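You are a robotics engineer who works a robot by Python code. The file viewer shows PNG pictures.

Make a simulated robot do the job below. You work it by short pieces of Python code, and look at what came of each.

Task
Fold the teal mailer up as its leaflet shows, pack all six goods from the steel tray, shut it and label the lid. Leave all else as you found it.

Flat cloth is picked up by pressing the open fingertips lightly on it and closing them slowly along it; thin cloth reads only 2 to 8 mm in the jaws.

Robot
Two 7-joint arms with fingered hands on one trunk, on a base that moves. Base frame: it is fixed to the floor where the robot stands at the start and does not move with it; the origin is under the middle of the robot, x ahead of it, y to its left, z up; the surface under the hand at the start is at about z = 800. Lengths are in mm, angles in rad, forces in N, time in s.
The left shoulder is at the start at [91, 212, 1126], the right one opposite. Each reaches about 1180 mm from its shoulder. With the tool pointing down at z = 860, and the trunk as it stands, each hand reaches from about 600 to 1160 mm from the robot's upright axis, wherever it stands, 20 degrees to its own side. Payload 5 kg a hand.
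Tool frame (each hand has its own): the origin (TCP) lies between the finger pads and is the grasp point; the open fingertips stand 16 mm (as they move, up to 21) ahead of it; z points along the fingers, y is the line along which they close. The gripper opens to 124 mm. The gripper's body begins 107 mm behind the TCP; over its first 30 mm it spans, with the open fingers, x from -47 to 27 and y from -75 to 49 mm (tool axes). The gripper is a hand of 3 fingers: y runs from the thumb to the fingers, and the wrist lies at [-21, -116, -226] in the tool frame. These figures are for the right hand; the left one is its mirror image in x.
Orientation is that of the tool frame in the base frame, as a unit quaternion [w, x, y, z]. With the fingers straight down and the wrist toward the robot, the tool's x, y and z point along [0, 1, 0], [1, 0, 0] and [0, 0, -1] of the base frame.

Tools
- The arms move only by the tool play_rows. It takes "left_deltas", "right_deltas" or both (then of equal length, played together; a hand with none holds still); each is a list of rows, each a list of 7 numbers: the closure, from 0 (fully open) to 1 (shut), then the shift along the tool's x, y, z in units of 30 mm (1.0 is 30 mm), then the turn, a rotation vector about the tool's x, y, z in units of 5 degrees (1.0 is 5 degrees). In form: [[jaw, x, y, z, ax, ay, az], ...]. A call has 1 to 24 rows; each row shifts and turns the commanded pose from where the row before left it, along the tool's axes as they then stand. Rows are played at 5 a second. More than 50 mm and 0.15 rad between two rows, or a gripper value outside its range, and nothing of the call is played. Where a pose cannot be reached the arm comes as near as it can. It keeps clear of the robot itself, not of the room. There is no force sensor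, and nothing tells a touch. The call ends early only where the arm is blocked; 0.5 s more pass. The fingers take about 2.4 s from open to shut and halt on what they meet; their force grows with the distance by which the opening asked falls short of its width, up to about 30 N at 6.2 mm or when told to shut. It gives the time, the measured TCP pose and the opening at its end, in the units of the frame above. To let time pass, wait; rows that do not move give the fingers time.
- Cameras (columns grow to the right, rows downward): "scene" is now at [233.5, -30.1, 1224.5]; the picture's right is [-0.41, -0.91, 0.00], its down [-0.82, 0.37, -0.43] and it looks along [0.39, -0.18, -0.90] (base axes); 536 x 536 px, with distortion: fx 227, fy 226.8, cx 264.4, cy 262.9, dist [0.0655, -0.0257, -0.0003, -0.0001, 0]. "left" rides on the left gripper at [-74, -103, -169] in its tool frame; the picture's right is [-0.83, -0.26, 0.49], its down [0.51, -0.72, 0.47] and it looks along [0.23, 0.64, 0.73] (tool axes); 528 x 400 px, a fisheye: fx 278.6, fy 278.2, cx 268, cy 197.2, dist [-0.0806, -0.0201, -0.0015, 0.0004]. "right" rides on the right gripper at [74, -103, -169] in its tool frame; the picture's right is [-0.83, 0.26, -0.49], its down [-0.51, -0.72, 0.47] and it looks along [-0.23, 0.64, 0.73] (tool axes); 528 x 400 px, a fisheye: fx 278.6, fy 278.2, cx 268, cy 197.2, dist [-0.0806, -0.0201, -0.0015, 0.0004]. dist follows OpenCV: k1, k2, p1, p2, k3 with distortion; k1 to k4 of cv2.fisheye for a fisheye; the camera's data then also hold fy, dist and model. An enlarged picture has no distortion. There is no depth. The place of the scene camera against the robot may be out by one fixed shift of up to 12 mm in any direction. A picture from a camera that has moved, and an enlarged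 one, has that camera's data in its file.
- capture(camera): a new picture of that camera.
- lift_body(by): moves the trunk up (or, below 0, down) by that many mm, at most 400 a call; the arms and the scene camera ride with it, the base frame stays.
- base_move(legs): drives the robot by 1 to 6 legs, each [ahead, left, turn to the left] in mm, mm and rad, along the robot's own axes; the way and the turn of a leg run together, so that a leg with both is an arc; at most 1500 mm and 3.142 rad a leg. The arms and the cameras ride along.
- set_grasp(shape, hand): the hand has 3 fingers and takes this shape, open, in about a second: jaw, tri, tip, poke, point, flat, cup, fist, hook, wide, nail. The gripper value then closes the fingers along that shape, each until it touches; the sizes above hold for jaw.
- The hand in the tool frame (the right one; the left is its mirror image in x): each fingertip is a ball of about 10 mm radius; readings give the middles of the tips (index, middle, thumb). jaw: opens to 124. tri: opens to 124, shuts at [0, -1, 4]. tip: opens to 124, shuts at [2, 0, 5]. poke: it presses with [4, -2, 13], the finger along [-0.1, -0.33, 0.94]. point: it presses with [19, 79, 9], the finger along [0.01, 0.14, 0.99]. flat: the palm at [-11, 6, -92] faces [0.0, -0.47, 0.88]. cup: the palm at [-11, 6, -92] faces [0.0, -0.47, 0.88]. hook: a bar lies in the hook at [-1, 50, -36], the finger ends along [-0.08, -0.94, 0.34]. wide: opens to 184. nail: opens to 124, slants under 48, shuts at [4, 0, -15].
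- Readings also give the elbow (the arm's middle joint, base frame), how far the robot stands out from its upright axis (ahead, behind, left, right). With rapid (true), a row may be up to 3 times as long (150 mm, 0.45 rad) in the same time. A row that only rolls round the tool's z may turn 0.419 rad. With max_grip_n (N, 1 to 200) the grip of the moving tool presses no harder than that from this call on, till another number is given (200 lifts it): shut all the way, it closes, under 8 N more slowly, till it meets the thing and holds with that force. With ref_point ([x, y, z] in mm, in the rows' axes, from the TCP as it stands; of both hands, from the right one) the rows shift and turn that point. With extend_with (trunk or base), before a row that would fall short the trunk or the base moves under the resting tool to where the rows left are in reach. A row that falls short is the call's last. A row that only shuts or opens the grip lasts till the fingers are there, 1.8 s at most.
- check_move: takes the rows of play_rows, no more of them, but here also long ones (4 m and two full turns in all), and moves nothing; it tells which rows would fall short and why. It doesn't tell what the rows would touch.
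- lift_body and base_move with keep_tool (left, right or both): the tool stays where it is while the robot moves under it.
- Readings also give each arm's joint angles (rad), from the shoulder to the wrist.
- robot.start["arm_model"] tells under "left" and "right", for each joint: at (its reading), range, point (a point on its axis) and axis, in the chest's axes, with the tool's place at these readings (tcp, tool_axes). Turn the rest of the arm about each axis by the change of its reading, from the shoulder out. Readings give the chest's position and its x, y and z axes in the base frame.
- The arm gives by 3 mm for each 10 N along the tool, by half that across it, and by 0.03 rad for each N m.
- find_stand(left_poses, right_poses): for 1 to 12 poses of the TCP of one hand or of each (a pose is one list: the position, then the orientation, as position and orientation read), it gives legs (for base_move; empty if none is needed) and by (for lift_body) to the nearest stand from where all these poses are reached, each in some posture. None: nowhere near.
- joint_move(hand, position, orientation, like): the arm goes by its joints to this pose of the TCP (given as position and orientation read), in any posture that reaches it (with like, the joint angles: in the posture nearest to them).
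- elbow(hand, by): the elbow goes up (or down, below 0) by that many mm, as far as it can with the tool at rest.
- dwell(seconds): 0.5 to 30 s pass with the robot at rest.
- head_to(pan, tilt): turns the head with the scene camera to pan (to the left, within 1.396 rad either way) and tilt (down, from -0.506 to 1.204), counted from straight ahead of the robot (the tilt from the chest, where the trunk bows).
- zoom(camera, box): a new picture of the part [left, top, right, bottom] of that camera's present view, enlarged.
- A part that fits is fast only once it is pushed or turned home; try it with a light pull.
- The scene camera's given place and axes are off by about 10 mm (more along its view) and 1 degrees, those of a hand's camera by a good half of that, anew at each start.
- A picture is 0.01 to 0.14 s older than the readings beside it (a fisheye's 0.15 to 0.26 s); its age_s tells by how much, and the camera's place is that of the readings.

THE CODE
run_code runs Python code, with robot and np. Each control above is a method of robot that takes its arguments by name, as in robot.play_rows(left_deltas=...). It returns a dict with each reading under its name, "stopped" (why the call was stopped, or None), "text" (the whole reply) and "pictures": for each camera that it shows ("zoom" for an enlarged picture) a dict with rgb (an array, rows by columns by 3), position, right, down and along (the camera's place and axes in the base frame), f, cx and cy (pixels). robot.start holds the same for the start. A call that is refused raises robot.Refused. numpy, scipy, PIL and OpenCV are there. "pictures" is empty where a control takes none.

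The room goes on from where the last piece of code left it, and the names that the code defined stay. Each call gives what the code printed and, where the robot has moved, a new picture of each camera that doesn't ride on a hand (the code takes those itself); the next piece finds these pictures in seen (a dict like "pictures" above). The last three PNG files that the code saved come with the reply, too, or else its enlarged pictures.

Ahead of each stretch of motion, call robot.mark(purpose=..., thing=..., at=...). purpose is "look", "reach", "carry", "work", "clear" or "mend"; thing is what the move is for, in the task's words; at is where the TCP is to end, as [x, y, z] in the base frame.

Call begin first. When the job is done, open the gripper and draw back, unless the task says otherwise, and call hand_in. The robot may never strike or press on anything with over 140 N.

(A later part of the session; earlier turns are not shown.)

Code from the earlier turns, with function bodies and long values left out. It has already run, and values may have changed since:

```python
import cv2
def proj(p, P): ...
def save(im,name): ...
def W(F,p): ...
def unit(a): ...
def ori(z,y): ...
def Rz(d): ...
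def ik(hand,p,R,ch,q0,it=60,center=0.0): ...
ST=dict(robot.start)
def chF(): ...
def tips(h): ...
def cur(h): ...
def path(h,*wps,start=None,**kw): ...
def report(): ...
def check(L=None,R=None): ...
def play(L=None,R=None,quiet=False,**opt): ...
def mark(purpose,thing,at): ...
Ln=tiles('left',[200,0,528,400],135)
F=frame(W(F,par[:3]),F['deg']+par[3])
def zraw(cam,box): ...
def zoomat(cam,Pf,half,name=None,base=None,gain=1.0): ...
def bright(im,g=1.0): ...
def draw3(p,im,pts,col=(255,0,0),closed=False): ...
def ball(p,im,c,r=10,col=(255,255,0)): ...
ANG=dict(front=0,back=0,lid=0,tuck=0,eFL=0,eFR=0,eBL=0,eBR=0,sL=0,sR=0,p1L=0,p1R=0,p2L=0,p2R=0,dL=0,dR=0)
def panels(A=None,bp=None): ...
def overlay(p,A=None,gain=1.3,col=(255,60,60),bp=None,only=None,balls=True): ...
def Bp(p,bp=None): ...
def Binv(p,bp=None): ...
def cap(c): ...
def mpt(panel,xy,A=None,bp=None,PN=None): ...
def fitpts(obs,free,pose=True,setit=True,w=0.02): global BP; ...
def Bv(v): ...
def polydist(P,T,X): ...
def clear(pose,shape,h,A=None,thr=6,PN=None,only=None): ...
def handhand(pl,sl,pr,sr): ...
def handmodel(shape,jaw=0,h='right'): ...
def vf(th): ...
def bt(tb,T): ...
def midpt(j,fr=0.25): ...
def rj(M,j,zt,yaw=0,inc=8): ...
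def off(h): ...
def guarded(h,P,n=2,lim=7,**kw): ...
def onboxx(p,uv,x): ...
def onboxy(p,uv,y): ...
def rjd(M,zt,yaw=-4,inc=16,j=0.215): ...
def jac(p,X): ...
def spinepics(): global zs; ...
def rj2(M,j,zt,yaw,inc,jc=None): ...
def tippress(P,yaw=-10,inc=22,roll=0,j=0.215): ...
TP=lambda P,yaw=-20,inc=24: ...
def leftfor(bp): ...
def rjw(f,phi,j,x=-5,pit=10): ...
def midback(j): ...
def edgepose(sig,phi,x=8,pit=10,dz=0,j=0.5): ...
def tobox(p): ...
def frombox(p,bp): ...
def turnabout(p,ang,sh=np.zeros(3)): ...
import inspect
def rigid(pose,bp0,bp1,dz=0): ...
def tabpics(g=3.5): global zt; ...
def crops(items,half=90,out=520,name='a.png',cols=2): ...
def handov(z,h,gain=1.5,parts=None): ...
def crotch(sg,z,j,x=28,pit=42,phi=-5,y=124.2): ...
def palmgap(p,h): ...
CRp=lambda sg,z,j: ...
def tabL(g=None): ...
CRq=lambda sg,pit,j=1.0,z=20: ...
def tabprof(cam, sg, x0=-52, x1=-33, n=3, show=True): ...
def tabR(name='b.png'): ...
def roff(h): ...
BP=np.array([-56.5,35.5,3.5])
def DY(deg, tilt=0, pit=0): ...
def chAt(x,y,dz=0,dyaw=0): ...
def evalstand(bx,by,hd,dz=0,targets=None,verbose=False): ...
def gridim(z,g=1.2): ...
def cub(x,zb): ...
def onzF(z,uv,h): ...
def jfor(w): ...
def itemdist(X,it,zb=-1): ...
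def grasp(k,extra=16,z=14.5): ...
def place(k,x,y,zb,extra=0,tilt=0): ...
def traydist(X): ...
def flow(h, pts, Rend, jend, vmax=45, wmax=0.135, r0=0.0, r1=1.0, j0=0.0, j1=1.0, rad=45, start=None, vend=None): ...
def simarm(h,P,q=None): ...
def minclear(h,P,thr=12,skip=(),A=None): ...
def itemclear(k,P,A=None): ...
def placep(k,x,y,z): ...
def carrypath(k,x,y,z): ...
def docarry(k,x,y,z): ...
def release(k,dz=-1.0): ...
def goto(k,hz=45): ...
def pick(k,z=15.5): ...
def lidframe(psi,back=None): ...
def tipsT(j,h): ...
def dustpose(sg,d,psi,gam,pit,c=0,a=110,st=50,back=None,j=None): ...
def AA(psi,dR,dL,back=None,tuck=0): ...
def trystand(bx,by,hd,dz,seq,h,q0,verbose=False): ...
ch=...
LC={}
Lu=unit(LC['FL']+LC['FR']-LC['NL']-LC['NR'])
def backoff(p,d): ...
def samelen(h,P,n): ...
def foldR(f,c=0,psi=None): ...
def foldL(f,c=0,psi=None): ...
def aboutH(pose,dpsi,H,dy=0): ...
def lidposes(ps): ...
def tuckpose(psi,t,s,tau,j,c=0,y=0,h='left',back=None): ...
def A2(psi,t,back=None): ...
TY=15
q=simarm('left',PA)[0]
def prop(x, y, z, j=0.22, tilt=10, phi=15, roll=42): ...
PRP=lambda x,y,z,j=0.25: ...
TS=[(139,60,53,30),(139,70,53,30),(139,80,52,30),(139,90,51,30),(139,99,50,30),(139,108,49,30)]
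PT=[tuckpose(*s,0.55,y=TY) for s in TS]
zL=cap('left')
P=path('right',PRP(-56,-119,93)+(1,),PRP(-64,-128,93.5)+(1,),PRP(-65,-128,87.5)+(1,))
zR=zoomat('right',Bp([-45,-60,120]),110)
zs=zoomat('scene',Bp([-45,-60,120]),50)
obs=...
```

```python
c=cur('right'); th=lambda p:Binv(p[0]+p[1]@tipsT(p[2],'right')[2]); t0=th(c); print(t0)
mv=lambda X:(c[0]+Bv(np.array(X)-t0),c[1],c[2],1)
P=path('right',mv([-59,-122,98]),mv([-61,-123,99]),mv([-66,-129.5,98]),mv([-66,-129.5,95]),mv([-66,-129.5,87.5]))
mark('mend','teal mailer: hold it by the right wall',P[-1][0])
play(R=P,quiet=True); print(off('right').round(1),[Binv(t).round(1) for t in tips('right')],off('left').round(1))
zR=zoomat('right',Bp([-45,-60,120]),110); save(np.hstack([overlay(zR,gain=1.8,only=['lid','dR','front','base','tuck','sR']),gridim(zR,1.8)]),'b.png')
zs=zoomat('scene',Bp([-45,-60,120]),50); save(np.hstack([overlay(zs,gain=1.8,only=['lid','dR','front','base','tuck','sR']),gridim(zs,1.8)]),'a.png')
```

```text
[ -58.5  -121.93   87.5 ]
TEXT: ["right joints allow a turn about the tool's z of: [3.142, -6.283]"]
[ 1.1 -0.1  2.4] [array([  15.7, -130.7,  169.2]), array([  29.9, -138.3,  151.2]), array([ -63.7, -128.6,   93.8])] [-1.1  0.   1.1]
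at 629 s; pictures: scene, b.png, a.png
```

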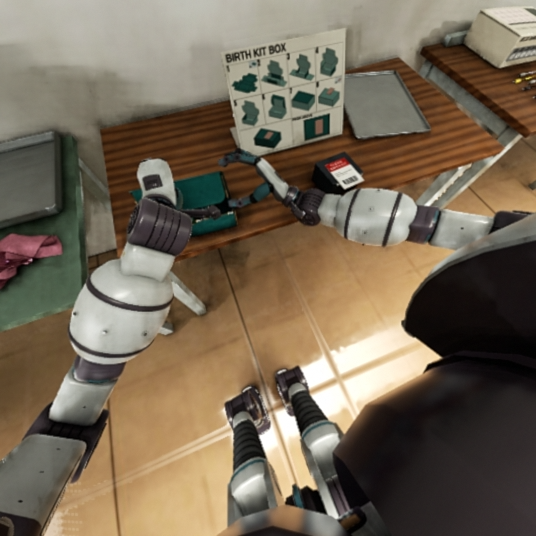

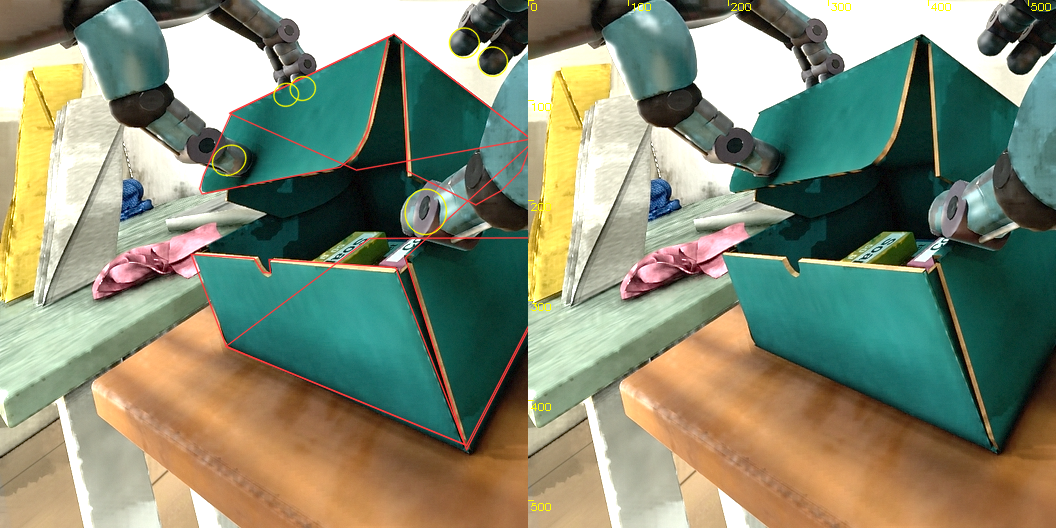

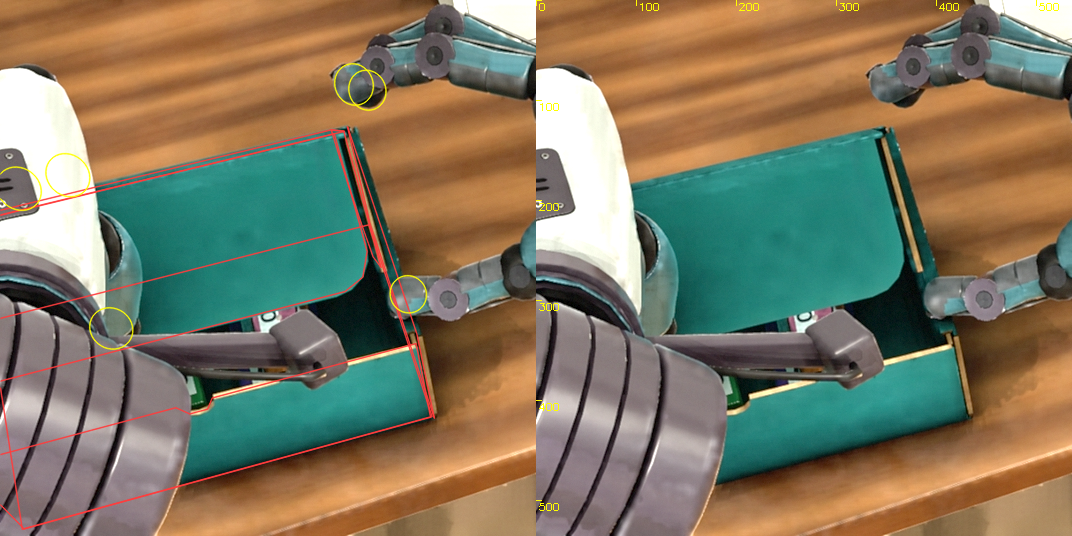

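```python
def inspose(psi,t,s,j=0.55,fc=0,c=-3,back=88,y=TY):
    H,e,n=lidframe(psi,back); best=None
    for tau in np.arange(70,-10,-0.5):
        p=tuckpose(psi,t,s,tau,j,c,y=y,back=back); f=Binv(p[0]+p[1]@tipsT(j,'left')[0]); d=-(f-H)@n
        if d<=10.5+fc: return p,tau,(f-H)@e
IS=[(139,101,56,0.55,5),(140,108,51,0.55,1),(144,109,48,0.55,0),(148,109,45,0.55,0),(152,108,42,0.55,0),(156,106,39,0.55,0),(159,104,36,0.55,0)]
PI=[]
for s in IS:
    p,tau,a=inspose(*s); PI.append(p); A=A2(s[0],s[1],88); tip=Binv(mpt('tuck',(394.8,0),A))
    print(s[:3],tau,round(a),'tip',tip.round(),'thumb',Binv(p[0]+p[1]@tipsT(p[2],'left')[2]).round(),{k:v for k,v in clear(p,'jaw','left',A,thr=10).items()},round(handhand(p,'jaw',cur('right'),'jaw')))
P=path('left',PI[0]+(2,),*[p+(1,) for p in PI[1:5]]); print(simarm('left',PI))
mark('work','teal mailer: tuck the flap in behind the front wall',PI[-1][0])
play(L=P,quiet=True); print(off('left').round(1),off('right').round(1),[Binv(t).round(1) for t in tips('right')],[Binv(t).round(1) for t in tips('left')])
ANG.update(back=88,lid=152-88,tuck=108)
zR=zoomat('right',Bp([-65,-60,100]),90); save(np.hstack([overlay(zR,gain=1.8,only=['lid','dR','front','base','tuck','sR']),gridim(zR,1.8)]),'b.png')
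zs=zoomat('scene',Bp([-45,-60,100]),50); save(np.hstack([overlay(zs,gain=1.8,only=['lid','dR','front','base','tuck','sR']),gridim(zs,1.8)]),'a.png')
zL=cap('left'); save(overlay(zL,gain=1.5,only=['lid','front','base','tuck','sR']),'c.png')
```

```text
(139, 101, 56) 70.0 183 tip [-73.   0. 119.] thumb [-71.  15. 140.] {'th-tuck': -4.0} 134
(140, 108, 51) 16.0 107 tip [-65.   0. 112.] thumb [-65.  15. 138.] {'idx-lid': -1.6, 'mid-lid': -1.5, 'th-tuck': -4.0} 117
(144, 109, 48) 15.0 102 tip [-66.  -0. 101.] thumb [-67.  15. 130.] {'idx-lid': -2.6, 'mid-lid': -2.6, 'th-tuck': -4.0} 117
(148, 109, 45) 15.5 100 tip [-67.   0.  91.] thumb [-69.  15. 122.] {'idx-lid': -2.9, 'mid-lid': -2.8, 'th-tuck': -4.0} 116
(152, 108, 42) 16.5 99 tip [-69.  -0.  81.] thumb [-72.  15. 115.] {'idx-lid': -2.9, 'mid-lid': -2.9, 'th-tuck': -4.0} 116
(156, 106, 39) 18.0 99 tip [-71.  -0.  70.] thumb [-75.  15. 107.] {'idx-lid': -2.6, 'mid-lid': -2.6, 'th-tuck': -4.0} 116
(159, 104, 36) 18.0 98 tip [-73.   0.  62.] thumb [-77.  15. 102.] {'idx-lid': -2.8, 'mid-lid': -2.8, 'th-tuck': -4.0} 116
(array([ 0.64,  0.4 , -0.71,  2.14, -0.08, -1.37,  0.73]), np.float64(0.0), np.float64(0.37), np.float64(1.43))
Traceback (most recent call last):
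  File "code309", line 13, in <module>
    play(L=P,quiet=True); print(off('left').round(1),off('right').round(1),[Binv(t).round(1) for t in tips('right')],[Binv(t).round(1) for t in tips('left')])
    ~~~~^^^^^^^^^^^^^^^^
  File "code19", line 52, in play
    assert np.linalg.norm(rows[:,1:4],axis=1).max()*30<=50 and np.radians(np.linalg.norm(rows[:,4:6] if 0 else rows[:,4:7],axis=1).max()*5)<=0.1495 or opt.pop('nocheck',False),(h,np.linalg.norm(rows[:,1:4],axis=1).max()*30,np.radians(np.linalg.norm(rows[:,4:7],axis=1).max()*5))
           ^^^^^^^^^^^^^^^^^^^^^^^^^^^^^^^^^^^^^^^^^^^^^^^^^^^^^^^^^^^^^^^^^^^^^^^^^^^^^^^^^^^^^^^^^^^^^^^^^^^^^^^^^^^^^^^^^^^^^^^^^^^^^^^^^^^^^^^^^^^^^^^^^^^^^^^^^^^^^^^^^^^^
AssertionError: ('left', np.float64(41.86825239091257), np.float64(0.9424777960769384))
at 629 s; pictures: none, as the robot has not moved
```

```python
src=inspect.getsource(inspose).replace("np.arange(70,-10,-0.5)","np.arange(35,-10,-0.5)"); exec(src)
PI=[inspose(*s)[0] for s in IS]; print([inspose(*s)[1] for s in IS])
P=path('left',PI[0]+(2,),PI[1]+(2,),*[p+(1,) for p in PI[2:5]]); s=simarm('left',P+PI[5:]); print(s)
if s[1]<1 and s[3]<0.3:
    play(L=P,quiet=True); print(off('left').round(1),off('right').round(1),[Binv(t).round(1) for t in tips('right')],[Binv(t).round(1) for t in tips('left')])
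    ANG.update(back=88,lid=152-88,tuck=108)
    zR=zoomat('right',Bp([-65,-60,100]),90); save(np.hstack([overlay(zR,gain=1.8,only=['lid','dR','front','base','tuck','sR']),gridim(zR,1.8)]),'b.png')
    zs=zoomat('scene',Bp([-45,-60,100]),50); save(np.hstack([overlay(zs,gain=1.8,only=['lid','dR','front','base','tuck','sR']),gridim(zs,1.8)]),'a.png')
    zL=cap('left'); save(overlay(zL,gain=1.5,only=['lid','front','base','tuck','sR']),'c.png')
```

```text
[np.float64(30.5), np.float64(16.0), np.float64(15.0), np.float64(15.5), np.float64(16.5), np.float64(18.0), np.float64(18.0)]
(array([ 0.65,  0.4 , -0.72,  2.14, -0.08, -1.37,  0.74]), np.float64(0.0), np.float64(0.29), np.float64(0.14))
TEXT: ["left joints allow a turn about the tool's z of: [4.538, -1.745]"]
[-1.1 -0.4  3. ] [-0.3  0.7  5.1] [array([  14.4, -130.2,  171.9]), array([  28.6, -137.9,  153.8]), array([ -65.6, -128.5,   93.5])] [array([ -1.6,   5.7, 138.6]), array([  1.9,  30.4, 139.7]), array([-75. ,  14.6, 117.3])]
at 631 s; pictures: scene, b.png, a.png, c.png
```

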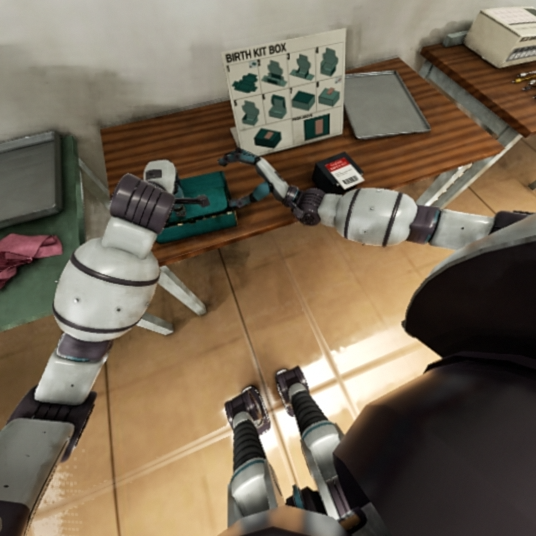

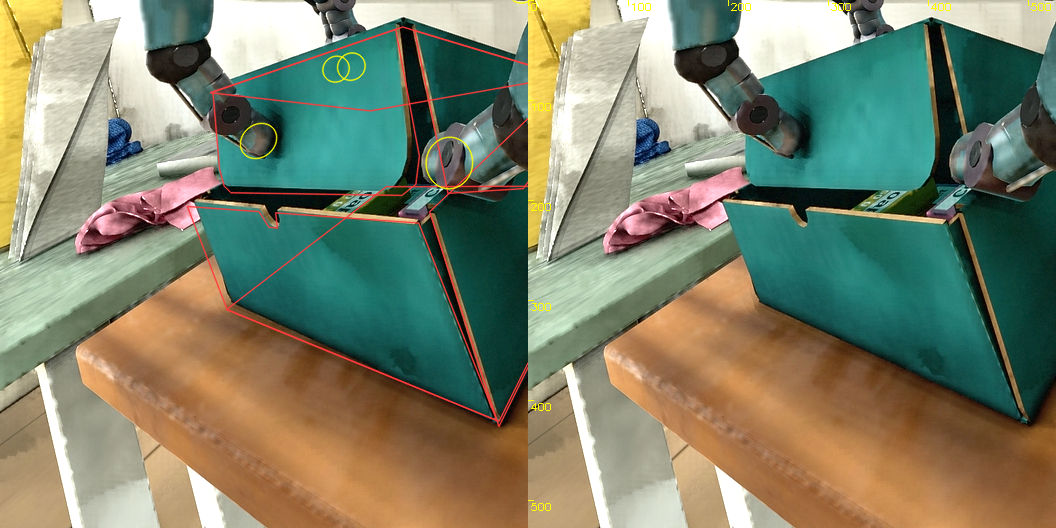

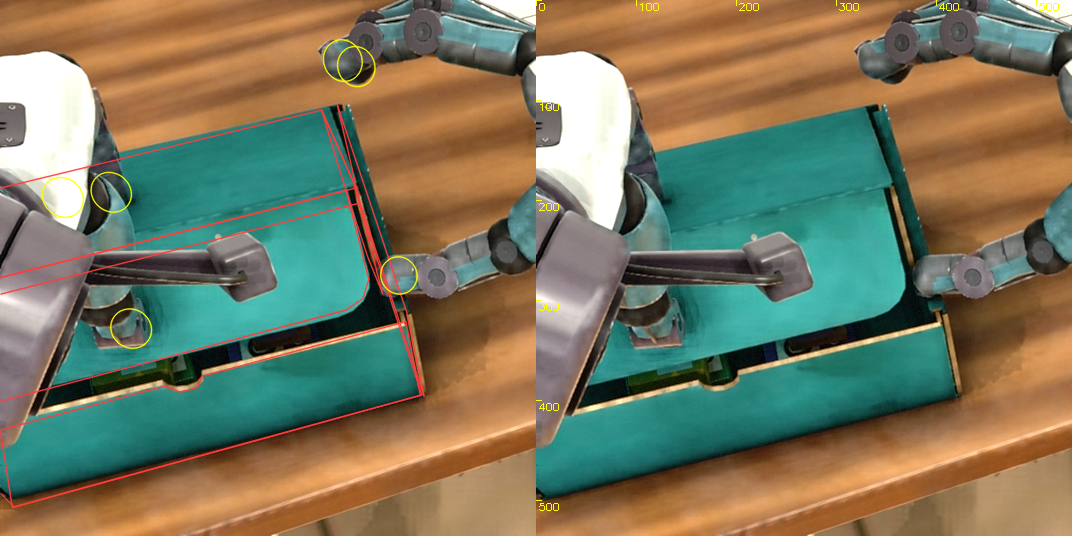

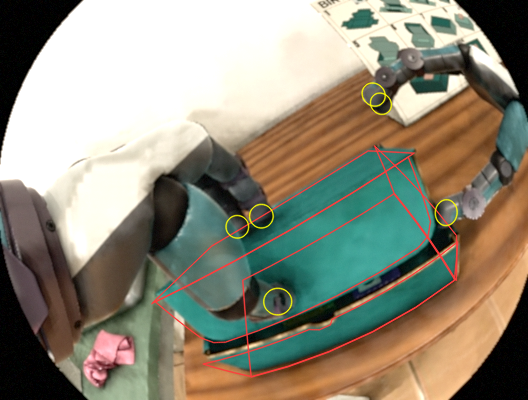

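```python
def fingerpose(psi,a,tau,j,back=88,y=TY,d=10.5):
    H,e,n=lidframe(psi,back); f=H+a*e-d*n+[0,y,0]; b=np.radians(tau); R=ori([np.sin(b),0,-np.cos(b)],[np.cos(b),0,np.sin(b)])
    t=tipsT(j,'left')[0]*[0,1,1]; return (Bp(f-R@t),Rz(BP[2])@R,j)
P=[PI[5],PI[6],inspose(162,103,31)[0]]
P+=[fingerpose(164,98,14,0.46),fingerpose(167,98,11,0.38),fingerpose(171,98,9,0.32),fingerpose(175,98,8,0.3)]
for p,ps in zip(P,(156,159,162,164,167,171,175)): print(ps,[Binv(p[0]+p[1]@t).round() for t in tipsT(p[2],'left')],clear(p,'jaw','left',A2(ps,95,88),thr=6))
print(simarm('left',P))
play(L=P[:3],quiet=True); print(off('left').round(1),off('right').round(1))
zR=zoomat('right',Bp([-65,-60,90]),90); save(gridim(zR,1.8),'b.png')
zs=zoomat('scene',Bp([-45,-40,90]),50); save(gridim(zs,1.8),'a.png')
```

```text
156 [array([ -2.,   7., 130.]), array([ -2.,  31., 130.]), array([-75.,  15., 107.])] {'idx-lid': -2.6, 'mid-lid': -2.6, 'th-tuck': -10.0}
159 [array([ -4.,   7., 125.]), array([ -4.,  31., 125.]), array([-77.,  15., 102.])] {'idx-lid': -2.8, 'mid-lid': -2.8, 'th-tuck': -9.7}
162 [array([ -5.,   7., 120.]), array([ -5.,  31., 120.]), array([-78.,  15.,  99.])] {'idx-lid': -2.8, 'mid-lid': -2.8, 'th-tuck': -8.4}
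164 [array([ -8.,   7., 118.]), array([ -8.,  31., 118.]), array([-93.,  15.,  97.])] {'idx-lid': -2.5, 'mid-lid': -2.5, 'th-tuck': 5.9}
167 [array([ -9.,   7., 113.]), array([ -9.,  31., 113.]), array([-105.,   15.,   95.])] {'idx-lid': -2.5, 'mid-lid': -2.6}
171 [array([-11.,   7., 106.]), array([-12.,  31., 106.]), array([-115.,   15.,   91.])] {'idx-lid': -2.5, 'mid-lid': -2.6}
175 [array([-13.,   7.,  99.]), array([-13.,  31.,  99.]), array([-119.,   15.,   86.])] {'idx-lid': -2.5, 'mid-lid': -2.6}
(array([ 0.66,  0.39, -0.7 ,  2.13,  0.05, -1.51,  0.71]), np.float64(0.0), np.float64(0.37), np.float64(0.05))
TEXT: ["left joints allow a turn about the tool's z of: [4.712, -1.745]"]
[-0.5  0.8  2.6] [-0.3  0.9  5.3]
at 632 s; pictures: scene, b.png, a.png
```

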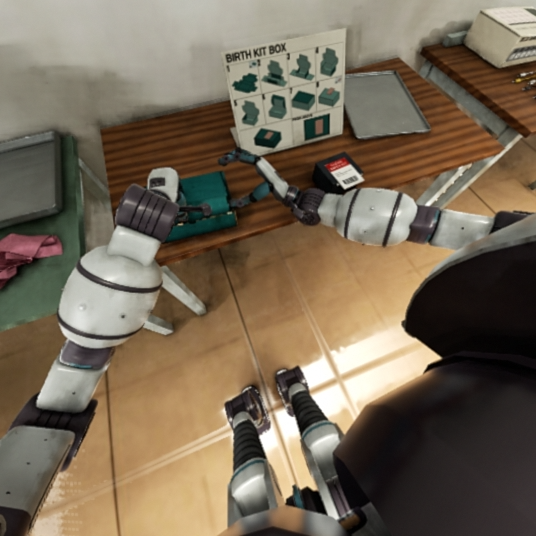

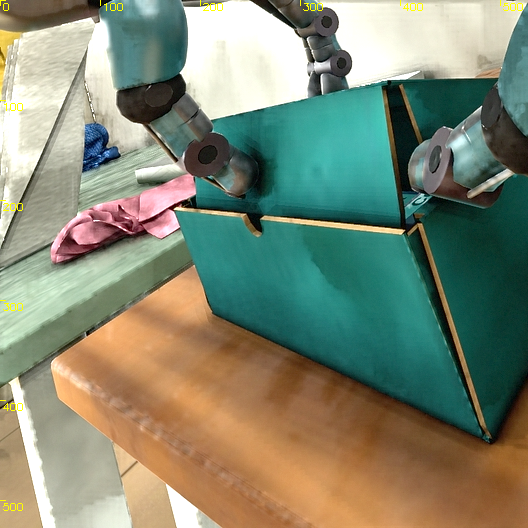

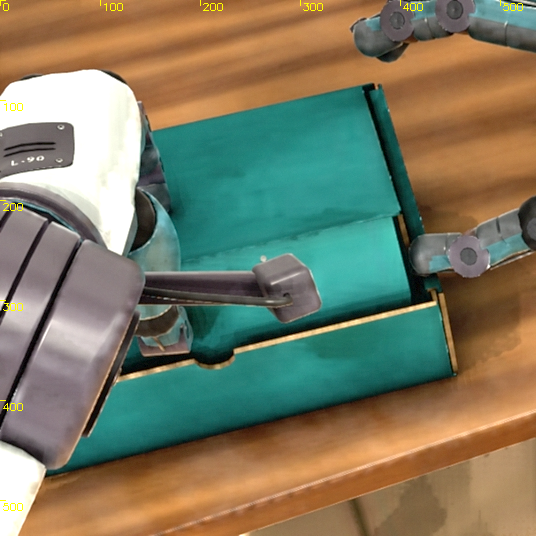

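```python
c=cur('right'); t0=th(c); mv=lambda X:(c[0]+Bv(np.array(X)-t0),c[1],c[2],1)
PRr=path('right',mv([-66,-129.5,87.5]),mv([-66,-129.5,87.5]),mv([-66,-130,99]),mv([-68,-145,103]),mv([-72,-160,106]))
PLl=P[3:]+[fingerpose(178,98,8,0.3),fingerpose(180.5,98,8,0.3)]
mark('work','teal mailer: press the lid shut',PLl[-1][0])
play(PLl,PRr,quiet=True); print(off('left').round(1),off('right').round(1),[Binv(t).round(1) for t in tips('left')])
ANG.update(back=89,lid=91,tuck=88,dL=88,dR=88)
zR=zoomat('right',Bp([-65,-60,70]),90); save(gridim(zR,1.8),'b.png')
zs=zoomat('scene',Bp([-15,-30,70]),55); save(gridim(zs,1.8),'a.png')
zL=cap('left'); save(bright(zL['rgb'],1.5),'c.png')
```

```text
TEXT: ["left joints allow a turn about the tool's z of: [4.363, -1.571]", "right joints allow a turn about the tool's z of: [0.524, -6.283]"]
[ 2.2 -0.   1.8] [ 1.5  0.6 -0.5] [array([-12.5,   6.8,  92.3]), array([-8.5, 30.7, 93.9]), array([-118.5,   15.4,   77.4])]
at 635 s; pictures: scene, b.png, a.png, c.png
```

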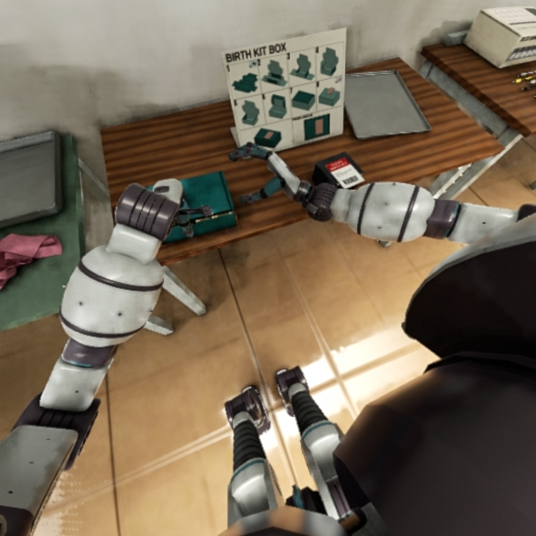

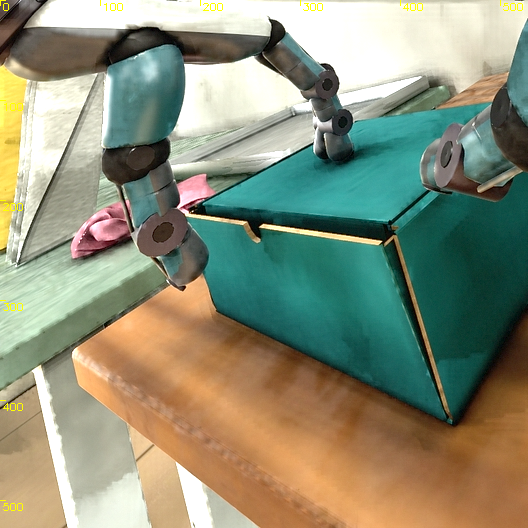

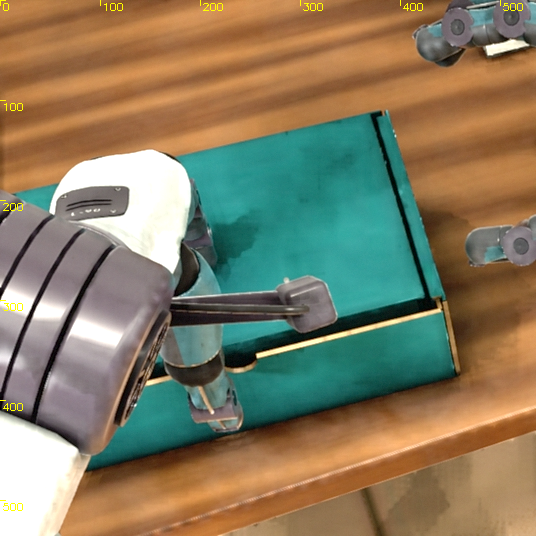

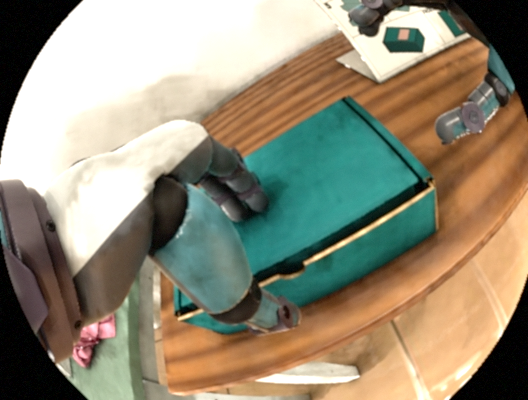

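```python
obs=[(zR,'front',(-162.3,-125),(386,242)),(zR,'front',(-162.3,125),(186,214)),(zR,'sR',(-82.6,-127),(452,423)),(zR,'base',(-81,126),(217,311)),(zR,'sR',(-82.6,-209.4),(397,237)),(zR,'lid',(319.6,-117),(388,223)),(zR,'lid',(319.6,117),(202,205)),(zR,'front',(-162.3,-10),(261,227)),
(zs,'front',(-162.3,-125),(440,310)),(zs,'sR',(-82.6,-127),(457,375)),(zs,'lid',(319.6,-117),(425,298)),(zs,'lid',(161.5,-117),(371,114)),(zs,'sR',(82.6,-209.4),(388,111)),(zs,'front',(-162.3,-10),(257,356))]
fitpts(obs,['front','back','lid'],w=0.05); print(ANG['back']+ANG['lid'])
z1=zoomat('right',Bp([-80,-120,82]),25); z2=zoomat('right',Bp([-80,120,82]),16); save(np.hstack([bright(z1['rgb'],2.2),bright(z2['rgb'],2.2)]),'a.png')
save(overlay(zR,gain=1.8,only=['lid','front','base','sR','p1R']),'b.png')
```

```text
pose [-49.33  17.3   -4.03] {'front': 85.1, 'back': 89.9, 'lid': 89.6} res [2.3 1.6 1.3 2.3 2.8 0.8 0.2 0.7 2.4 1.3 1.6 0.6 2.8 1.5]
179.50836286950687
at 635 s; pictures: a.png, b.png
```

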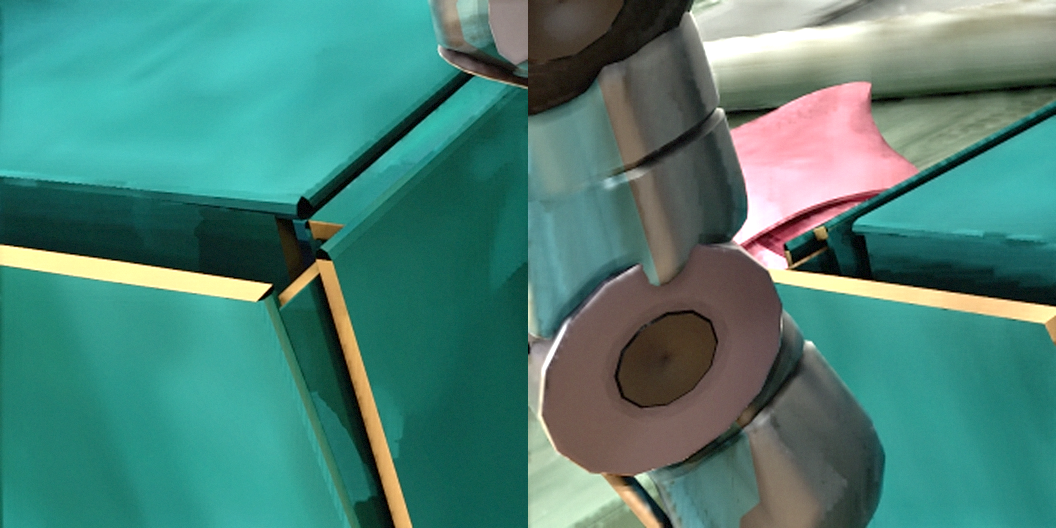

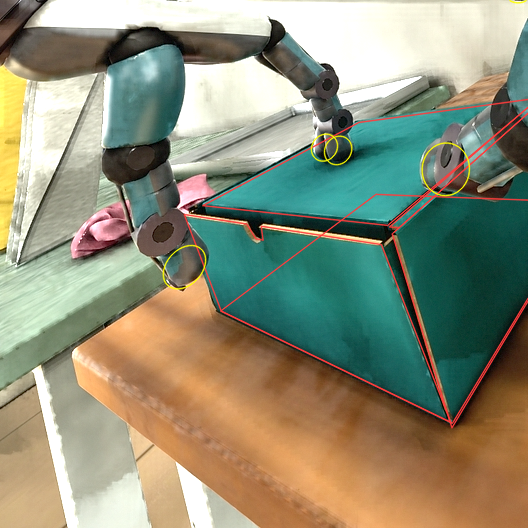

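```python
src=inspect.getsource(clear).replace("('disp',boxd((-160,-570,-3),(-15,-410,80)))","('disp',boxd((-152,-550,-3),(-30,-428,69))),('label',boxd((-184,-533,68),(-150,-455,70)))"); exec(src)
Ln=(LC['NL']+LC['NR'])/2; Ln[2]=69; Lu=unit([Lu[0],Lu[1],0])
def labelpose(back,j,tilt=0,up=0):
    a=np.radians(tilt); R=ori(Lu*np.cos(a)-np.array([0,0,np.sin(a)]),[0,0,1]); return (Ln+Lu*(11-back)+[0,0,up]-R[:,2]*4.5+R[:,0]*2,R,j)
lp=labelpose(0,0.78); pre=labelpose(45,0.75); print(lp[0].round(1),clear(lp,'jaw','right',thr=15),clear(labelpose(0,1),'jaw','right',thr=15))
PRl=flow('right',[[-170,-270,160],[-255,-470,100],pre[0]],pre[1],0.75,r0=0.0,r1=0.9,rad=70,wmax=0.14)
print(len(PRl),simarm('right',PRl+[lp]),minclear('right',PRl,thr=30)); q=np.array(ST['right_joint angles']); ch=chF()
for p in PRl+[lp]:
    q,e,m,J=ik('right',p[0],p[1],ch,q); print(p[0].round(),q.round(2),J[3].round(),J[5].round())
t=check(None,PRl+[lp])
```

```text
Traceback (most recent call last):
  File "code314", line 1, in <module>
    src=inspect.getsource(clear).replace("('disp',boxd((-160,-570,-3),(-15,-410,80)))","('disp',boxd((-152,-550,-3),(-30,-428,69))),('label',boxd((-184,-533,68),(-150,-455,70)))"); exec(src)
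        ~~~~~~~~~~~~~~~~~^^^^^^^
OSError: could not get source code
at 635 s; pictures: none, as the robot has not moved
```

```python
def clear(pose,shape,h,A=None,thr=6,PN=None,only=None):
    p,R,j=pose; M=handmodel(shape,j,h); PN=PN or panels(A); out={}
    for k,S in M.items():
        X=p+S[:,:3]@R.T
        for n,(P,T) in PN.items():
            if n.startswith('slot') or (only and n not in only): continue
            d=(polydist(P,T,X)-S[:,3]).min()
            if d<thr: out[k+'-'+n]=round(float(d),1)
        if only: continue
        def boxd(lo,hi): return (np.linalg.norm(np.maximum(np.maximum(np.array(lo)-X,X-np.array(hi)),0),axis=1)-S[:,3]).min()
        for n,d in (('table',boxd((-184,-1300,-45),(505,276,-3))),('green',boxd((-180,380,-45),(505,1200,-3))),('tub',boxd((70,411,-3),(467,800,45))),('disp',boxd((-150,-550,-3),(-30,-428,69))),('bar',boxd((-155,-542,66),(-145,-442,69))),('label',boxd((-180,-533,68.5),(-150,-455,69.5)) if LABEL_ON else 99)):
            if d<thr: out[k+'-'+n]=round(float(d),1)
        dl=np.maximum(((120+0.68*X[:,2])-X[:,0])*0.827,0); dl=np.sqrt(dl**2+np.maximum(X[:,1]+215,0)**2+np.maximum(-660-X[:,1],0)**2+np.maximum(X[:,2]-255,0)**2)-S[:,3]
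        if dl.min()<thr+15: out[k+'-leaflet']=round(float(dl.min()),1)
    return out
LABEL_ON=True
Ln=(LC['NL']+LC['NR'])/2; Ln[2]=69; Lu=unit([Lu[0],Lu[1],0])
def labelpose(back,j,tilt=0,up=0):
    a=np.radians(tilt); R=ori(Lu*np.cos(a)-np.array([0,0,np.sin(a)]),[0,0,1]); return (Ln+Lu*(11-back)+[0,0,up]-R[:,2]*4.5+R[:,0]*2,R,j)
lp=labelpose(0,0.78); pre=labelpose(45,0.75); print(lp[0].round(1),clear(lp,'jaw','right',thr=15),clear(labelpose(0,1),'jaw','right',thr=15))
PRl=flow('right',[[-170,-270,160],[-255,-470,100],pre[0]],pre[1],0.75,r0=0.0,r1=0.9,rad=70,wmax=0.14)
print(len(PRl),simarm('right',PRl+[lp]),minclear('right',PRl,thr=30)); q=np.array(ST['right_joint angles']); ch=chF()
for p in PRl+[lp]:
    q,e,m,J=ik('right',p[0],p[1],ch,q); print(p[0].round(),q.round(2),J[3].round(),J[5].round())
t=check(None,PRl+[lp])
```

```text
[-173.  -492.1   69. ] {'idx-label': 12.8, 'mid-label': 12.9, 'th-disp': 8.9, 'th-label': 14.1} {'idx-disp': 11.2, 'idx-bar': 7.0, 'idx-label': -0.5, 'mid-disp': 9.4, 'mid-bar': 5.3, 'mid-label': -0.5, 'th-disp': 9.0, 'th-bar': 6.1, 'th-label': 0.5}
12 (array([-0.09,  0.85, -0.22,  1.55,  0.88,  1.22, -0.11]), np.float64(0.0), np.float64(0.52), np.float64(0.2)) {'mid-label': 30.0}
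[-105. -168.  147.] [ 0.46  1.02 -0.75  1.86  0.84  0.53  0.78] [-589. -617.  262.] [-259. -365.  107.]
[-125. -199.  151.] [ 0.29  1.05 -0.61  1.92  0.92  0.56  0.58] [-629. -628.  268.] [-296. -383.  109.]
[-145. -231.  154.] [ 0.14  1.07 -0.49  1.97  0.99  0.62  0.41] [-665. -637.  278.] [-330. -400.  109.]
[-164. -264.  154.] [-0.    1.08 -0.39  2.    1.03  0.7   0.26] [-695. -643.  288.] [-362. -416.  104.]
[-181. -298.  150.] [-0.12  1.08 -0.32  2.    1.04  0.8   0.14] [-721. -645.  295.] [-389. -432.   93.]
[-196. -332.  142.] [-0.21  1.06 -0.26  1.98  1.04  0.89  0.05] [-743. -643.  297.] [-413. -448.   76.]
[-210. -365.  131.] [-0.27  1.03 -0.22  1.94  1.01  0.99 -0.02] [-763. -638.  294.] [-433. -463.   56.]
[-225. -399.  121.] [-0.31  0.99 -0.18  1.89  0.99  1.08 -0.09] [-782. -629.  287.] [-450. -479.   35.]
[-239. -432.  111.] [-0.34  0.95 -0.15  1.83  0.95  1.17 -0.14] [-798. -619.  277.] [-465. -495.   12.]
[-248. -466.   98.] [-0.33  0.9  -0.14  1.75  0.92  1.25 -0.18] [-807. -605.  260.] [-472. -512.  -14.]
[-230. -487.   79.] [-0.25  0.87 -0.17  1.65  0.9   1.28 -0.15] [-792. -596.  241.] [-453. -529.  -36.]
[-218. -496.   69.] [-0.2   0.86 -0.19  1.6   0.89  1.28 -0.12] [-780. -592.  232.] [-441. -537.  -47.]
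[-173. -492.   69.] [-0.09  0.85 -0.22  1.55  0.88  1.22 -0.11] [-750. -584.  214.] [-396. -533.  -47.]
every row is in reach
right fingertips at the last pose, as now bent (base frame): [[271.0, -474.0, 927.0], [266.0, -499.0, 926.0], [268.0, -484.0, 813.0]]
at 635 s; pictures: scene
```

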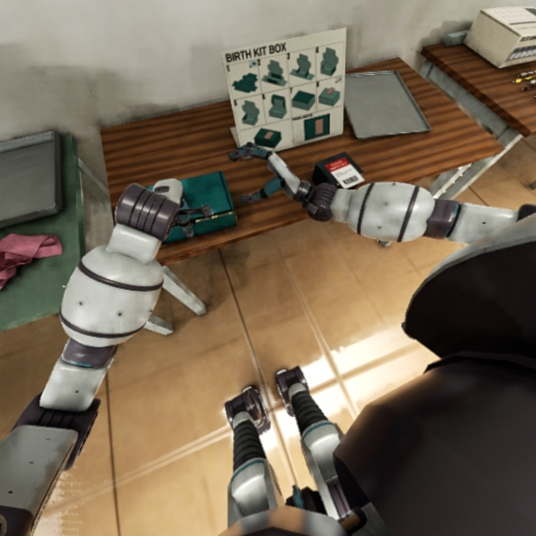

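```python
import inspect
report()
ps=cap('scene'); save(ps['rgb'],'s0.png')
pl=cap('left'); pr=cap('right')
import PIL.Image as I
im=np.hstack([pl['rgb'],pr['rgb']]); save(im,'h0.png')
z=zoomat('scene',Bp([0,0,60]),110,'z0.png',base=ps)
```

```text
left at [-116.27   38.46   89.45] off [ 2.2  -0.02  1.77] rot off [ 0.01 -0.88 -0.41] w 87.9 q [ 0.65  0.39 -0.7   2.13  0.03 -1.48  0.7 ] elb [-535.  366.  107.]
   tips [[-64.0, 27.5, 92.3], [-58.8, 51.2, 93.9], [-169.5, 41.4, 77.4]]
right at [ -88.34 -143.66  144.05] off [ 1.47  0.58 -0.52] rot off [0.01 0.21 0.13] w 94.4 q [ 0.58  1.   -0.86  1.8   0.77  0.53  0.94] elb [-556. -608.  259.]
   tips [[-50.1, -140.8, 185.0], [-36.2, -149.2, 167.0], [-130.3, -136.1, 104.4]]
at 635 s; pictures: s0.png, h0.png, z0.png
```

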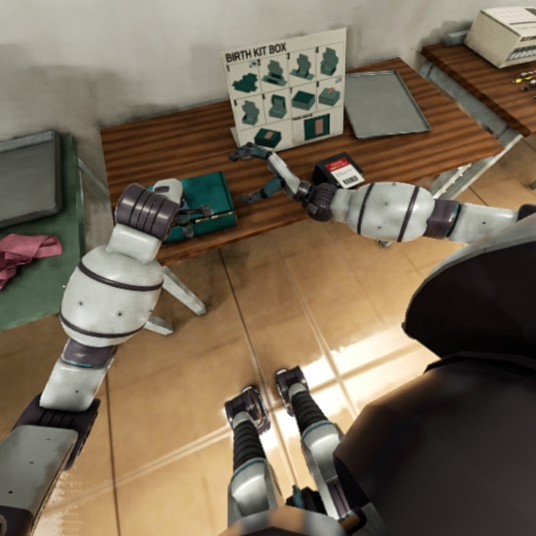

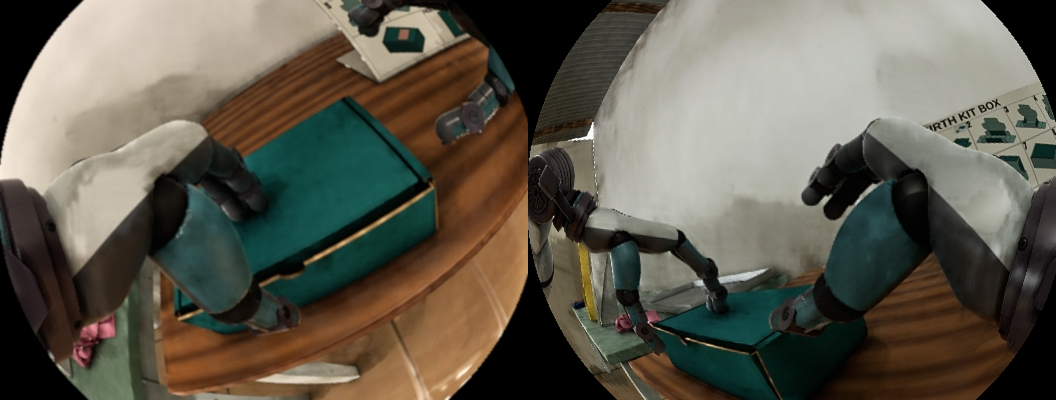

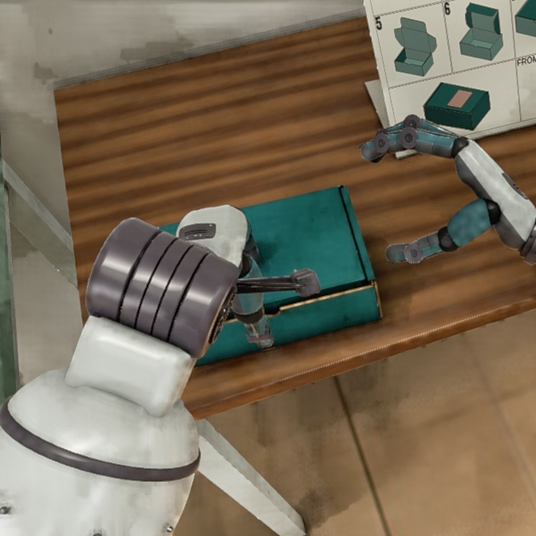

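```python
z1=zraw('scene',[222,20,352,150]); save(bright(z1['rgb'],1.0),'z1.png')
z2=zraw('scene',[285,85,345,145]); save(bright(z2['rgb'],1.0),'z2.png')
z3=zraw('scene',[305,135,375,205]); save(bright(z3['rgb'],1.0),'z3.png')
print(Ln,Lu,LC)
```

```text
[-179.28 -494.66   69.  ] [1.   0.09 0.  ] {'FL': array([ -66.11, -446.11,   68.03]), 'FR': array([ -61.05, -522.4 ,   69.24]), 'NR': array([-175.22, -532.87,   68.94]), 'NL': array([-183.35, -456.44,   70.25]), 'barL': array([-159.35, -442.38,   68.84]), 'barR': array([-150.18, -541.86,   69.04]), 'dispFR': array([ -33.47, -539.4 ,   67.3 ])}
at 635 s; pictures: z1.png, z2.png, z3.png
```

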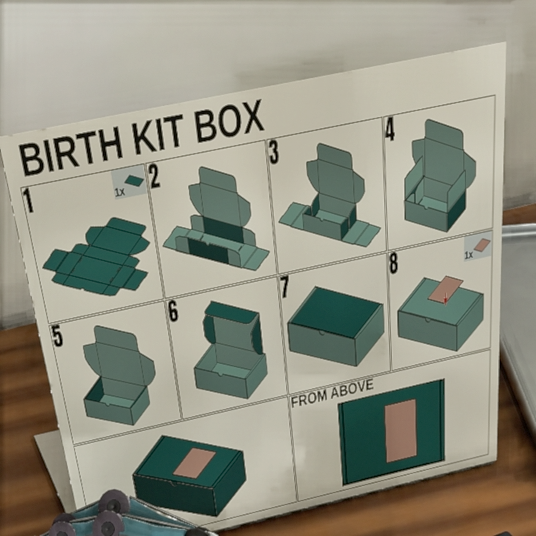

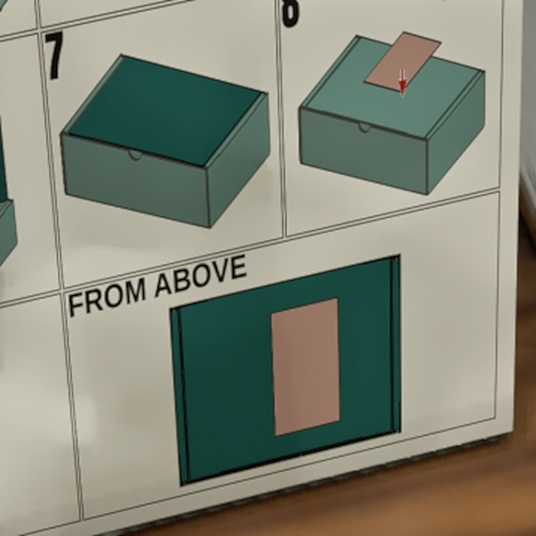

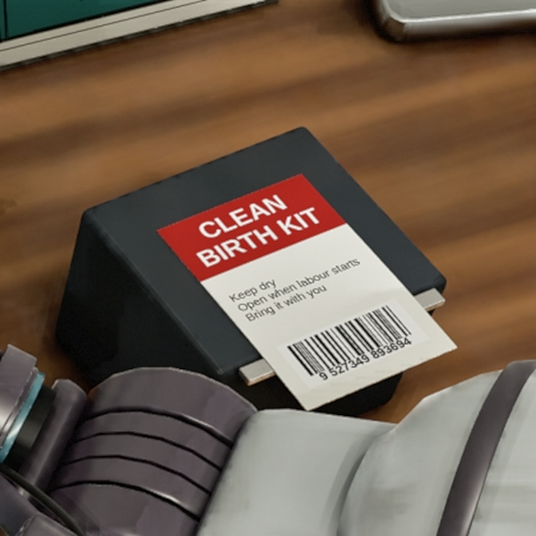

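```python
for j in (0.3,0.4,0.45,0.5,0.53,0.56):
    P=fingerpose(182,98,8,j); T=[Binv(P[0]+P[1]@t).round(1).tolist() for t in tipsT(j,'left')]
    print(j,P[0].round(1),T)
print(len(PRl)); print(simarm('right',PRl)[1:]); print(minclear('right',PRl,25))
print(cur('right')[0],PRl[0][0],PRl[-1][0],PRl[-1][2])
print([Binv(t).round(1) for t in tips('left')])
```

```text
0.3 [-115.8   37.    85.1] [[-14.5, 6.7, 87.5], [-14.8, 31.0, 87.5], [-121.0, 15.0, 73.8]]
0.4 [-109.6   36.6   86. ] [[-14.5, 6.9, 87.5], [-14.6, 31.0, 87.5], [-108.6, 15.0, 75.4]]
0.45 [-106.5   36.4   86.4] [[-14.5, 6.9, 87.5], [-14.6, 31.0, 87.5], [-102.5, 15.0, 76.2]]
0.5 [-103.4   36.1   86.8] [[-14.5, 7.0, 87.5], [-14.5, 31.0, 87.5], [-96.3, 15.0, 77.0]]
0.53 [-101.6   36.    87.1] [[-14.5, 7.0, 87.5], [-14.5, 31.0, 87.5], [-92.6, 15.0, 77.5]]
0.56 [-99.8  35.9  87.4] [[-14.5, 7.1, 87.5], [-14.4, 31.0, 87.5], [-89.0, 15.0, 78.0]]
12
(np.float64(0.0), np.float64(0.52), np.float64(0.2))
{}
[ -89.81 -144.24  144.57] [-104.66 -167.53  147.42] [-217.81 -496.11   69.  ] 0.75
[array([-15.4,   9.2,  92.3]), array([-11.9,  33.1,  93.9]), array([-121.5,   15.6,   77.4])]
at 635 s; pictures: none, as the robot has not moved
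```

```python
js=[0.34,0.38,0.42,0.45,0.475,0.495,0.51,0.52,0.52,0.52,0.52,0.52]
psis=[180.8,181.1,181.4,181.6]+[181.6]*8
PL=[fingerpose(p,98,8,j) for p,j in zip(psis,js)]
print(cur('left')[0],PL[0][0])
mark('reach','label',PRl[-1][0])
r=play(PL,PRl)
print([Binv(t).round(1) for t in tips('left')])
pl=cap('left'); pr=cap('right'); save(np.hstack([pl['rgb'],pr['rgb']]),'h0.png')
ps=cap('scene'); z=zoomat('scene',Bp([0,0,60]),70,'z0.png',base=ps)
z=zoomat('right',Ln+Lu*35,130,'z1.png',base=pr)
```

```text
[-118.47   38.48   87.67] [-113.12   36.82   87.51]
TEXT: ["left joints allow a turn about the tool's z of: [4.363, -1.571]", "right joints allow a turn about the tool's z of: [2.618, -5.411]"]
t 637.8
left at [-103.26   36.76   87.95] off [-1.1   0.71  0.25] rot off [ 0.2  -0.55 -0.24] w 59.6 q [ 0.68  0.38 -0.71  2.09  0.06 -1.46  0.69] elb [-523.  365.  114.]
   tips [[-64.4, 25.7, 88.7], [-61.4, 50.0, 89.1], [-143.2, 39.6, 77.9]]
right at [-215.56 -496.4    70.05] off [ 2.25 -0.29  1.05] rot off [-0.07 -0.25  0.36] w 32.9 q [-0.19  0.88 -0.2   1.59  0.9   1.29 -0.12] elb [-774. -596.  236.]
   tips [[-213.5, -488.2, 92.4], [-210.2, -511.2, 94.8], [-212.1, -495.7, 45.1]]
[array([-15.6,   7.4,  88.7]), array([-14.3,  31.8,  89.1]), array([-95.2,  15.6,  77.9])]
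at 638 s; pictures: scene, h0.png, z0.png, z1.png
```

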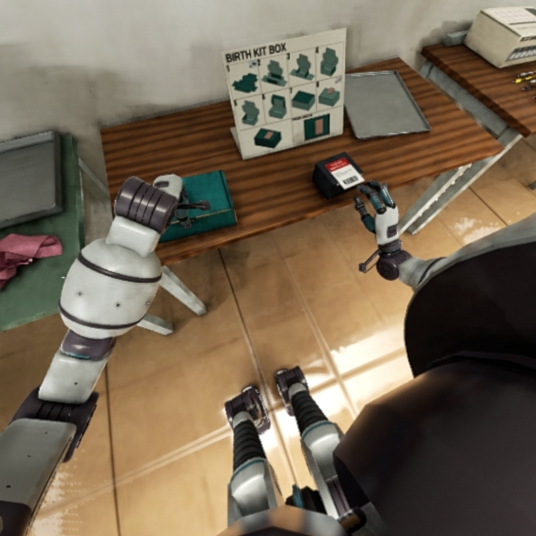

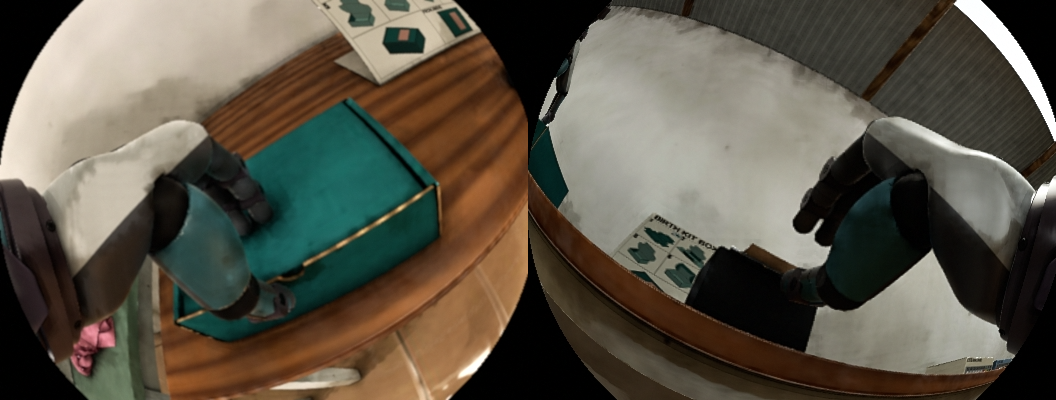

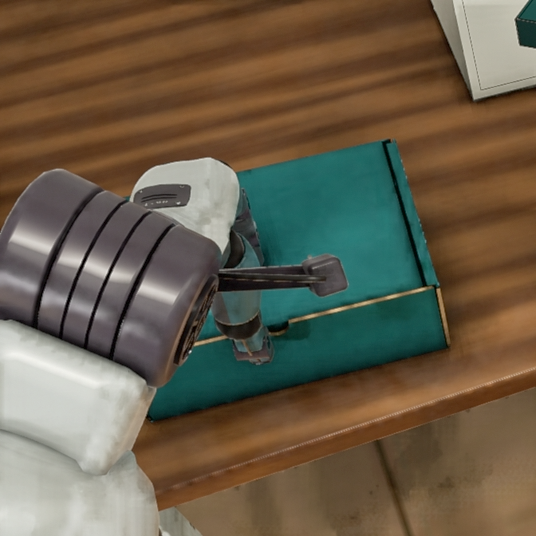

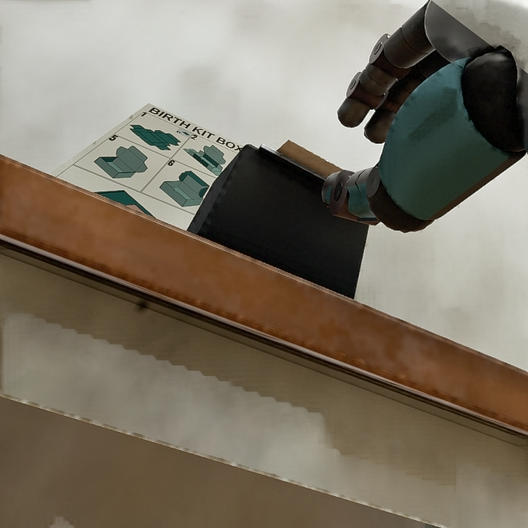

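```python
zr=zoomat('right',Ln+Lu*12,45,base=pr)
zs=zoomat('scene',Ln+Lu*35,30,base=ps)
for nm,p in (('a',zr),('b',zs)):
    im=bright(p['rgb'],1.3).copy()
    draw3(p,im,np.array([LC[k] for k in ('NL','NR','FR','FL')]),(0,255,0),True)
    for k in ('barL','barR'):
        u=proj(p,W(F,LC[k])); cv2.circle(im,(int(u[0]),int(u[1])),3,(255,0,0),1)
    for t in tips('right'): ball(p,im,t)
    save(im,nm+'.png')
```

```text
at 638 s; pictures: a.png, b.png
```

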